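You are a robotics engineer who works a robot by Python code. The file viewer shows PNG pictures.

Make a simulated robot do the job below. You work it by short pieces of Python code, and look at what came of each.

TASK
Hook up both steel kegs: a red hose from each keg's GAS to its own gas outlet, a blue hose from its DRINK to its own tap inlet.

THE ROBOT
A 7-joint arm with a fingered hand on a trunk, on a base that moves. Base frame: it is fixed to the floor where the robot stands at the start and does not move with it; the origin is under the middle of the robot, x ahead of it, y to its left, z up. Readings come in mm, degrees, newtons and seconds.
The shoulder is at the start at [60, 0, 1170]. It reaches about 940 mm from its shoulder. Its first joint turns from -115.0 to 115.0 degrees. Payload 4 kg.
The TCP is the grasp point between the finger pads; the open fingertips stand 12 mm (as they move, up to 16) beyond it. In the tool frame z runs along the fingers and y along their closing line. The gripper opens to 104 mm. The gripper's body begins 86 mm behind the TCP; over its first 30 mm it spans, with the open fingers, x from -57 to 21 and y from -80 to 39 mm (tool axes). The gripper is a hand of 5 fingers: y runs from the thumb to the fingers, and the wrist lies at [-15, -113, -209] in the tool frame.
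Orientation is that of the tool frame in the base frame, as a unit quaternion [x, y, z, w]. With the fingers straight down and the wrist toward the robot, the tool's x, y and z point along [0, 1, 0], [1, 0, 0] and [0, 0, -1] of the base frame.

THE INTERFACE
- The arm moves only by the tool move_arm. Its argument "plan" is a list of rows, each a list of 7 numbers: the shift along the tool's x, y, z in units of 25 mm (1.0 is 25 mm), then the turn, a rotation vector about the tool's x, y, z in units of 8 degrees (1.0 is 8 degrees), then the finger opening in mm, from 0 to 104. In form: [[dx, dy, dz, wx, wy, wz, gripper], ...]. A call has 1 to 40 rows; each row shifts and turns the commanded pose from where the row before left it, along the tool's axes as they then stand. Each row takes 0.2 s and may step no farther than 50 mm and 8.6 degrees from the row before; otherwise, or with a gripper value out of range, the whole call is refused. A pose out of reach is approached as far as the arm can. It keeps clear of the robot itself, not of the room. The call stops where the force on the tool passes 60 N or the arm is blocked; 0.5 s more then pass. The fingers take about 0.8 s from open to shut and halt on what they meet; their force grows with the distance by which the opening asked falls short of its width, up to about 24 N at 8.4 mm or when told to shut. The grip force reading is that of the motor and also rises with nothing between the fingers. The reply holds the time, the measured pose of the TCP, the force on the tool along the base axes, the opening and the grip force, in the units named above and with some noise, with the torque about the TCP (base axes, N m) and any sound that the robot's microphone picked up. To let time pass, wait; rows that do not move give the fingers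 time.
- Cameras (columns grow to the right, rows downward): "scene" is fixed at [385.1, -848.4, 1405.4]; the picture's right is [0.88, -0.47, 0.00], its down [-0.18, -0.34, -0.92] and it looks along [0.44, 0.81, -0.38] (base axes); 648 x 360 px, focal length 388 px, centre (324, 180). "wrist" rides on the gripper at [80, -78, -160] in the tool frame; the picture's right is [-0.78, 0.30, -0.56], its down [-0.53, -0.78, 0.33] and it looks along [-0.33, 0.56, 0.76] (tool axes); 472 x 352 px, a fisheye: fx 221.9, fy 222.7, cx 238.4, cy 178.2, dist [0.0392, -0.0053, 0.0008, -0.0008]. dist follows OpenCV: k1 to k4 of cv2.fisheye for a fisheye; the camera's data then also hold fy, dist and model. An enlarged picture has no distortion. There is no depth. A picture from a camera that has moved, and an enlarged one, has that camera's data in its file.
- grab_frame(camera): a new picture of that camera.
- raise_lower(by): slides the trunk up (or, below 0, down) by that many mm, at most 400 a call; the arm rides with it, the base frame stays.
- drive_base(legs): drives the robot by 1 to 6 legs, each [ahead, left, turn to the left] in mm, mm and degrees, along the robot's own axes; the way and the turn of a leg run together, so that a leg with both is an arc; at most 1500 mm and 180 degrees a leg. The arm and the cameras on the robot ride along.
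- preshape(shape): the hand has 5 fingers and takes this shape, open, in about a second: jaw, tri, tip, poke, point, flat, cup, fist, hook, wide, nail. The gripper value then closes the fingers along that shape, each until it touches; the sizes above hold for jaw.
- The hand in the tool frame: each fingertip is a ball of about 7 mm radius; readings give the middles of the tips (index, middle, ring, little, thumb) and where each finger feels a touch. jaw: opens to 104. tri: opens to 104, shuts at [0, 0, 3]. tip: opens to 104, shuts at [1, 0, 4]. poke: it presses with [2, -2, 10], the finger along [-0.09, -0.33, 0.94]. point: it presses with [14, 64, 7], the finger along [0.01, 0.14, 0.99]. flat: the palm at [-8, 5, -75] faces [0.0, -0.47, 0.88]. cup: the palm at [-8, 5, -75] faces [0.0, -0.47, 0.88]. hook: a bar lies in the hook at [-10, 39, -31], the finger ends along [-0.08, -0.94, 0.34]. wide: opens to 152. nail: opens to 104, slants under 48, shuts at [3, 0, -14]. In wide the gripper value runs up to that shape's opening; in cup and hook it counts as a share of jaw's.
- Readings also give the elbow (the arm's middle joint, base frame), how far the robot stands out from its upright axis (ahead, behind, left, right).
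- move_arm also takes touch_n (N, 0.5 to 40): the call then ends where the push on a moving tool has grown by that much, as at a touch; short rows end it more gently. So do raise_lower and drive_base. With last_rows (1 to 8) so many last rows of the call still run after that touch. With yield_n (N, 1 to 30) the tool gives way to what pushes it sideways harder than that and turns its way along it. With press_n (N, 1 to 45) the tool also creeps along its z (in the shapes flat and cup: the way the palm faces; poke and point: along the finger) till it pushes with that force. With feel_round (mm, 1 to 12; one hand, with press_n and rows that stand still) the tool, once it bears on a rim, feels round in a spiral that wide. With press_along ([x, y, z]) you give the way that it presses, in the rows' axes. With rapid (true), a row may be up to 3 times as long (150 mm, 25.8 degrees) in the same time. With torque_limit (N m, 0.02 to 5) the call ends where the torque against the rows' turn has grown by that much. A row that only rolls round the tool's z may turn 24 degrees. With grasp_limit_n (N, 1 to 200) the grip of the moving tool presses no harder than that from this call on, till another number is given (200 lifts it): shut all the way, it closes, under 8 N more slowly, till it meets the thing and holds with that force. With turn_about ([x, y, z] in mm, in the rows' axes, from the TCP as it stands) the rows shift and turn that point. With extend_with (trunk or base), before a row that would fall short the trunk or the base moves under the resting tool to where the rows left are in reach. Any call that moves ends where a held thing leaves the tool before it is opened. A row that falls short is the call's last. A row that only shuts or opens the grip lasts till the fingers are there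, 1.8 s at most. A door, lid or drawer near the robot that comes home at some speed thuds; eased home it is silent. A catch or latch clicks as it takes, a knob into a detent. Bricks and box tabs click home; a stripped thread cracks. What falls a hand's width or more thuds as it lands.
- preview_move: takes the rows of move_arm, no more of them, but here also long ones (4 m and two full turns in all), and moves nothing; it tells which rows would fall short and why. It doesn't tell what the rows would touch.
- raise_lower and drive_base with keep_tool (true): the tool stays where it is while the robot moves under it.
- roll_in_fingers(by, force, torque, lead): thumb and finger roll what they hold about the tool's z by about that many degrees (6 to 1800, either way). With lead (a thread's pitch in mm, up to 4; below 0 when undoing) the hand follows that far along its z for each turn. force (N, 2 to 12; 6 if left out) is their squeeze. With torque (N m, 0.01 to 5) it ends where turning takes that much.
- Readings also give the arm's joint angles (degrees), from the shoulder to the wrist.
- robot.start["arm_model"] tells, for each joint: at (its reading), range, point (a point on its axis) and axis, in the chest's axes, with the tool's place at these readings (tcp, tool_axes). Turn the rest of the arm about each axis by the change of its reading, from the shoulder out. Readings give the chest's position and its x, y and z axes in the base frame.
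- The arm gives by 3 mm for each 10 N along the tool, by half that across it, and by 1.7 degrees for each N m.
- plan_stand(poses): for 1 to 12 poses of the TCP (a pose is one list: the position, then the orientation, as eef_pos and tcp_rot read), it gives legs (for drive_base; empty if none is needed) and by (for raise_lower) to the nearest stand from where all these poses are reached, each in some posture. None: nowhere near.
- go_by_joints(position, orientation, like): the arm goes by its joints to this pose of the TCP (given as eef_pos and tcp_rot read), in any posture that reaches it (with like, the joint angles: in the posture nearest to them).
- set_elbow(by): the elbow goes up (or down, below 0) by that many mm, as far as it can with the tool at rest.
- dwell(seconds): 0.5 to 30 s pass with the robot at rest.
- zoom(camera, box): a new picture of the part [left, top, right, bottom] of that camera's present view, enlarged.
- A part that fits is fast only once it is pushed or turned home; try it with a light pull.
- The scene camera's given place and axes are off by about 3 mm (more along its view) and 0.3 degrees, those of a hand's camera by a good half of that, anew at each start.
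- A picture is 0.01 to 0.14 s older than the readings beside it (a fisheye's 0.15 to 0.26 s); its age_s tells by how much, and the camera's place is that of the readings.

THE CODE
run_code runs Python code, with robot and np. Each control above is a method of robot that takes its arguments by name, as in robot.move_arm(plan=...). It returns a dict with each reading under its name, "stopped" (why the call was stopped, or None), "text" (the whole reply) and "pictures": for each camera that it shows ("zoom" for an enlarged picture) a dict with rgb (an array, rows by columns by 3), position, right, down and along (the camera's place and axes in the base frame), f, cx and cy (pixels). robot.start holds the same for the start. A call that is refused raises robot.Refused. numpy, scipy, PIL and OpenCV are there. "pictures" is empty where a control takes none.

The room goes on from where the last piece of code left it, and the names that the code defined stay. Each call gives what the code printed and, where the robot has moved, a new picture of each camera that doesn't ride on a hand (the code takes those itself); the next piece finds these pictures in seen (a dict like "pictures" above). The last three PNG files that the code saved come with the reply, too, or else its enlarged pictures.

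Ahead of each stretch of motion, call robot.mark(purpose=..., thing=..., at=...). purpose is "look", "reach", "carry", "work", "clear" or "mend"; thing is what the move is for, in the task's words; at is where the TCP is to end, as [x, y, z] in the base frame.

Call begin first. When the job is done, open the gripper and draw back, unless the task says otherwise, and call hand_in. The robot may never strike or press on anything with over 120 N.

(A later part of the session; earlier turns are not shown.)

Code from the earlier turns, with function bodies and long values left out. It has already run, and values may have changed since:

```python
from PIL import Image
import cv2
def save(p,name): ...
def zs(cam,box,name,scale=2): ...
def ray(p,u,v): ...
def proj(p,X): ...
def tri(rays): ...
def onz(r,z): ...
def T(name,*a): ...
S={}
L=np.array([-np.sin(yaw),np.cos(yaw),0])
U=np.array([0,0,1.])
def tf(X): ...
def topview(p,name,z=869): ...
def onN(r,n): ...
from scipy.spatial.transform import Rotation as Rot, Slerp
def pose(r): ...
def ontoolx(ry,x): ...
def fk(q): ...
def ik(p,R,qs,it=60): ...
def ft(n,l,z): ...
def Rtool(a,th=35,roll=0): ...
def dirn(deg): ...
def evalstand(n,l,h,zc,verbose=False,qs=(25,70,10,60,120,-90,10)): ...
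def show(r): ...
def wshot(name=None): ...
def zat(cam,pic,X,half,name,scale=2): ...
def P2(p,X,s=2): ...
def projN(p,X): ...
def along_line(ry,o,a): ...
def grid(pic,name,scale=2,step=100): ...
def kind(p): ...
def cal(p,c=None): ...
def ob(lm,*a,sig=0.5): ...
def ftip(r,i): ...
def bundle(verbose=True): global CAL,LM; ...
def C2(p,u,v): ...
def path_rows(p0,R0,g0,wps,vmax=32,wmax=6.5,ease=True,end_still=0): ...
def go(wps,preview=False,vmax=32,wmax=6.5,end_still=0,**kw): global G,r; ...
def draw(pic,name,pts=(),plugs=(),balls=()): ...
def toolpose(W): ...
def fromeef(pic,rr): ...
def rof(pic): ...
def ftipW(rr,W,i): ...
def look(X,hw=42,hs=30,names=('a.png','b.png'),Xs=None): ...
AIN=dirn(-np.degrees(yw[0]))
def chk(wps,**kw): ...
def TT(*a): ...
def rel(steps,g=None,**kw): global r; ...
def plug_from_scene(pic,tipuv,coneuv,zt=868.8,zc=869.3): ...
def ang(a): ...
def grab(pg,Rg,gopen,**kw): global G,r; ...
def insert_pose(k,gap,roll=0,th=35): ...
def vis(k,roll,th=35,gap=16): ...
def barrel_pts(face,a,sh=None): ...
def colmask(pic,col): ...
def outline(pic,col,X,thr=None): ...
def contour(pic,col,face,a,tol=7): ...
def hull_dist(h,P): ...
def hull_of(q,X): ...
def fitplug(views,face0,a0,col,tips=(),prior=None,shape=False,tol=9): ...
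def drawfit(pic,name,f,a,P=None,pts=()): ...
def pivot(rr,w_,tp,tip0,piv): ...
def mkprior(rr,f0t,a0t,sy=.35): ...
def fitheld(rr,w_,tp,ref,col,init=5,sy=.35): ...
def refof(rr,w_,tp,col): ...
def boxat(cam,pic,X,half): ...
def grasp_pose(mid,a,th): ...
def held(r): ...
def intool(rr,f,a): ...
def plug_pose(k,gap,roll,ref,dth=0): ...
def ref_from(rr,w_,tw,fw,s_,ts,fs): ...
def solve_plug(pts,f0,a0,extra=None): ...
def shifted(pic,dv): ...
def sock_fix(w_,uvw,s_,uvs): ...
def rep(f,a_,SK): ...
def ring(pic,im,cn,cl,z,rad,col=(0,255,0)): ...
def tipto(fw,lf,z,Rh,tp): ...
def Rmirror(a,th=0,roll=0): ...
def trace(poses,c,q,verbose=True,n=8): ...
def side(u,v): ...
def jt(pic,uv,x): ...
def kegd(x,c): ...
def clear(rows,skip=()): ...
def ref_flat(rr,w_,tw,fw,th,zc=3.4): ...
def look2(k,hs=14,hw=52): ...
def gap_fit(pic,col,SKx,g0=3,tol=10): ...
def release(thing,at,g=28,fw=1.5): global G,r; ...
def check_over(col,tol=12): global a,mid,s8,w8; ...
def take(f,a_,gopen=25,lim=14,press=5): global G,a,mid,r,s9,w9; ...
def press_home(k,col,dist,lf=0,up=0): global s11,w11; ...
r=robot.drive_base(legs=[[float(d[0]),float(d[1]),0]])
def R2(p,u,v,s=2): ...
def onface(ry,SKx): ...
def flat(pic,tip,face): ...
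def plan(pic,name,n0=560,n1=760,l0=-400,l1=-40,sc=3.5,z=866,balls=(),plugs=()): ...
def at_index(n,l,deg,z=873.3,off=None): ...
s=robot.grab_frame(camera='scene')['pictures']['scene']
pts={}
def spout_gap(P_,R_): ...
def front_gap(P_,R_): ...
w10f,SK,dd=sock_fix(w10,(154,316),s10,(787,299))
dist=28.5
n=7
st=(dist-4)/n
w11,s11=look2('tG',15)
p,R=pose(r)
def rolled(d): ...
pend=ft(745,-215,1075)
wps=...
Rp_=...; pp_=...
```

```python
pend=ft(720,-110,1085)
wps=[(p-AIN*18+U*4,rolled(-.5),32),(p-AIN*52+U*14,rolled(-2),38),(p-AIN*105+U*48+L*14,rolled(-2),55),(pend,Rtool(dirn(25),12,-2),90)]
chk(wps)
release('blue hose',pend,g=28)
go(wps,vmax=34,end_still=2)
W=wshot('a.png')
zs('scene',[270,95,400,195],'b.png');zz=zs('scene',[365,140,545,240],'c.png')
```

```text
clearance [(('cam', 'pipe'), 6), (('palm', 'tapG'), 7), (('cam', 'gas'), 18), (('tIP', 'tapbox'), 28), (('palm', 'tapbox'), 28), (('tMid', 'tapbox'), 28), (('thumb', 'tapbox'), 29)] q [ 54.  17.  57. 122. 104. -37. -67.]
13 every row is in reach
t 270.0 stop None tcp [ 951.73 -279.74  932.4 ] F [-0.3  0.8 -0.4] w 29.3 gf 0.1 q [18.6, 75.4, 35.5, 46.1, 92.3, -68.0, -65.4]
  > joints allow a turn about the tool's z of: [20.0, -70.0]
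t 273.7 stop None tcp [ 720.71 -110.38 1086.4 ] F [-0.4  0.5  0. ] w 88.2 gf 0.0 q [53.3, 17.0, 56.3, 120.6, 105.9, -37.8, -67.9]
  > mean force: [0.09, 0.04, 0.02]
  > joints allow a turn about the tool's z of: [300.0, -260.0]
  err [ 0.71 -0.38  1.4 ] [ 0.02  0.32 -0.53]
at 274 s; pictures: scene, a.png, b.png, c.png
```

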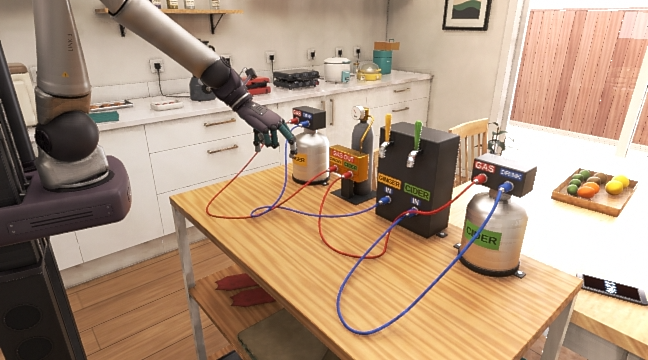

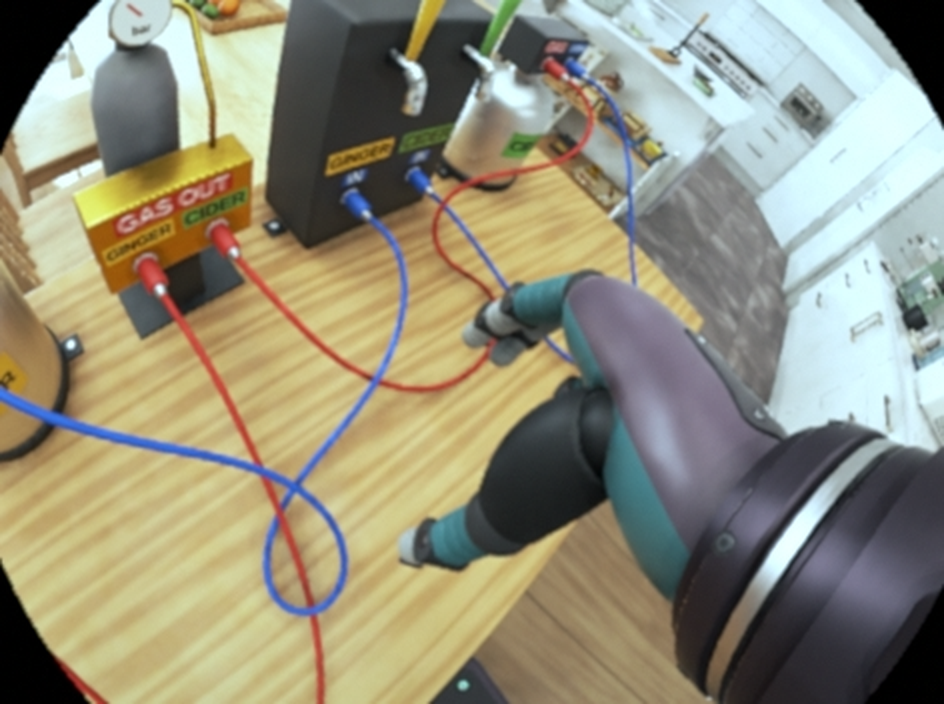

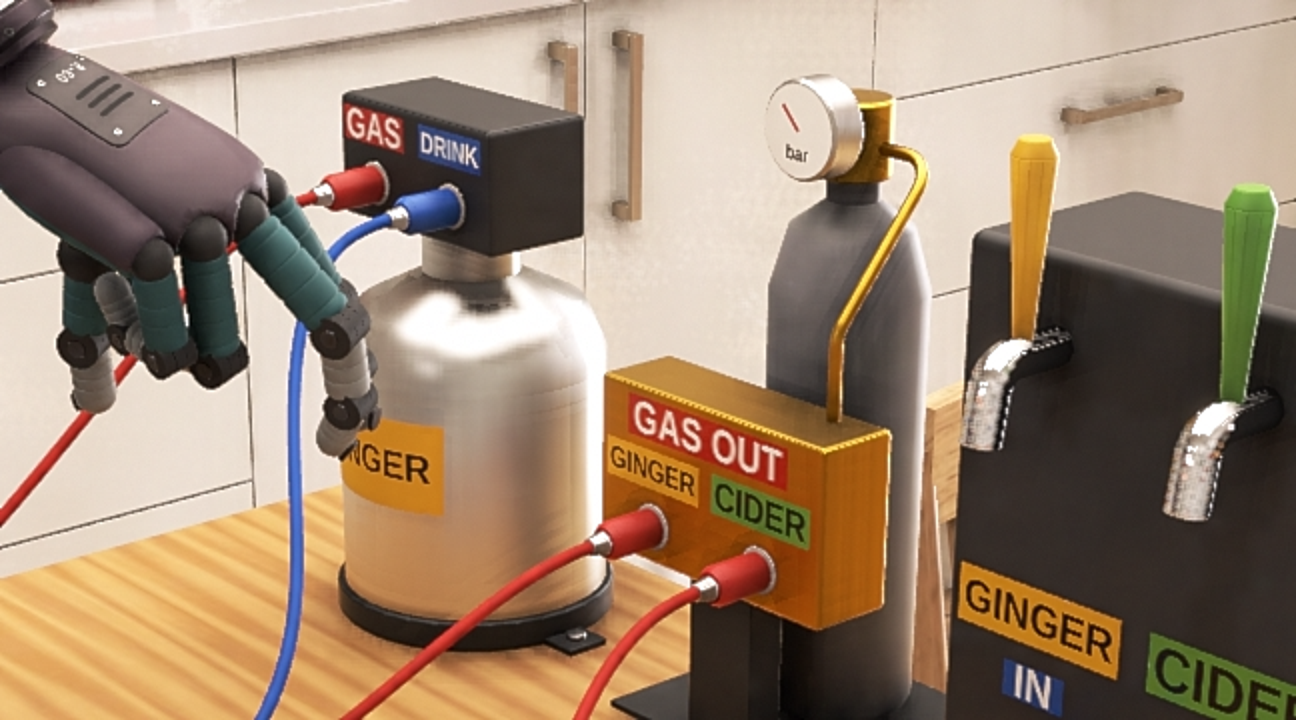

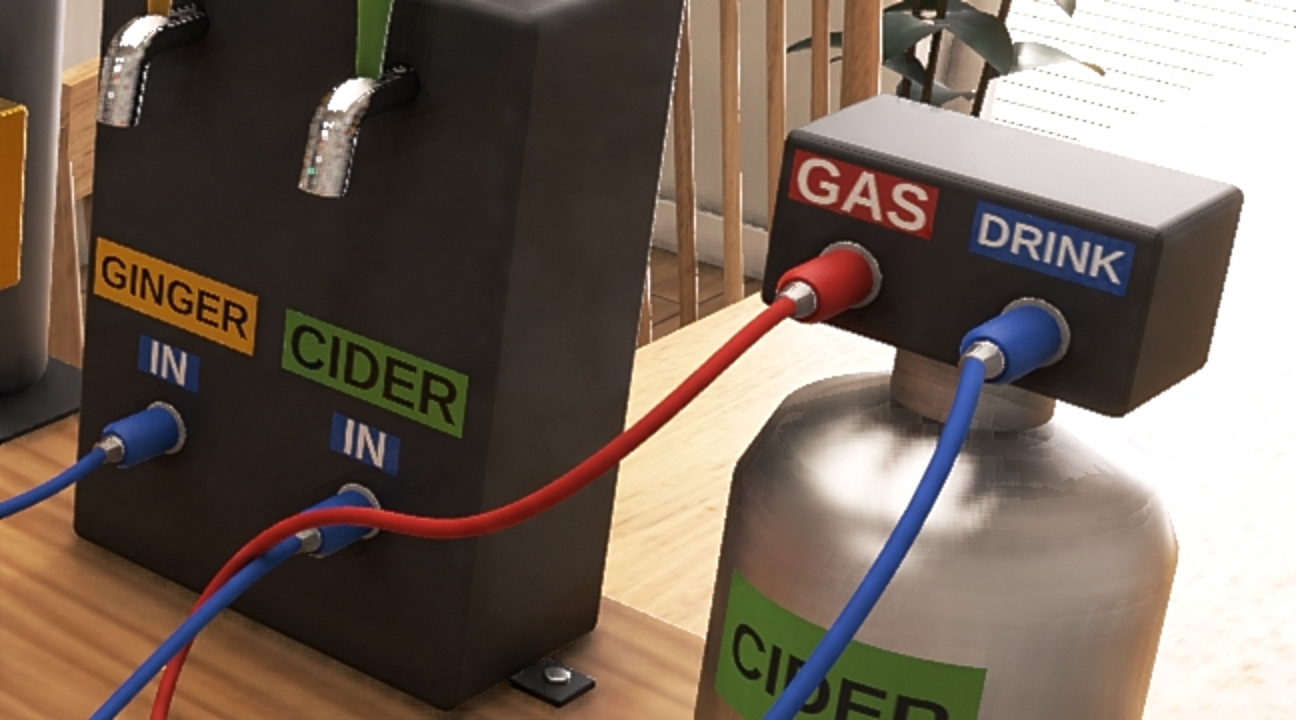

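```python
tiles=[]
for k,col in [('gG','r'),('gD','b'),('mG','r'),('mC','r'),('tG','b'),('tC','b'),('cG','r'),('cD','b')]:
    z=robot.zoom(camera='scene',box=boxat('scene',cal(s),S[k]-AIN*15,10))['pictures']['zoom']
    print(k,end=' ');f,a_,Ps=gap_fit(z,col,S[k],0,6)
    im=cv2.resize(z['rgb'],(432,240),interpolation=cv2.INTER_AREA);cv2.putText(im,k,(5,22),0,.8,(0,255,0),2);tiles.append(im)
tiles.append(np.zeros_like(tiles[0]))
Image.fromarray(np.vstack([np.hstack(tiles[i:i+3]) for i in (0,3,6)])).save('a.png')
s0=robot.start['pictures']['scene']['rgb'];s1=robot.grab_frame(camera='scene')['pictures']['scene']['rgb']
Image.fromarray(np.vstack([s0,s1])).save('b.png')
```

```text
gG gap -0.0
gD gap -0.3
mG gap 0.2
mC gap -0.0
tG gap 0.1
tC gap 0.2
cG gap 0.2
cD gap -0.0
at 274 s; pictures: a.png, b.png
```

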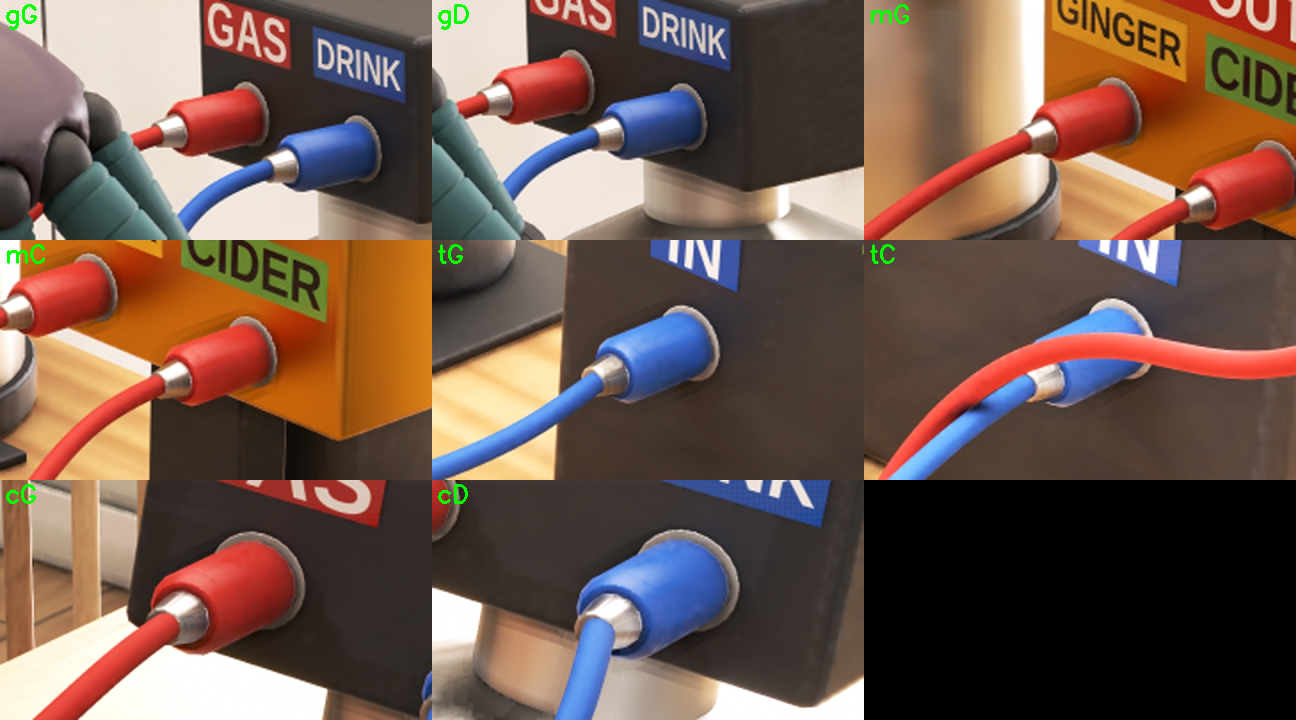

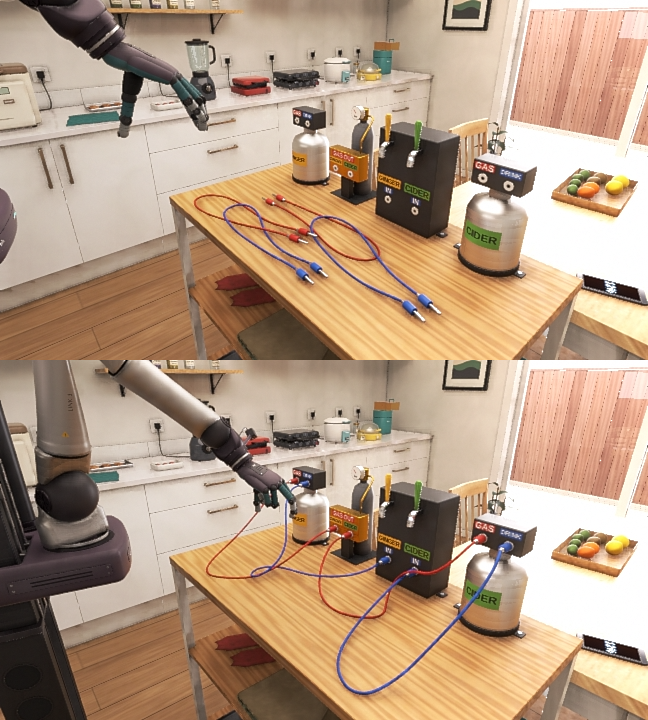

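Request:
hand_in()

```text
Handed in.
```

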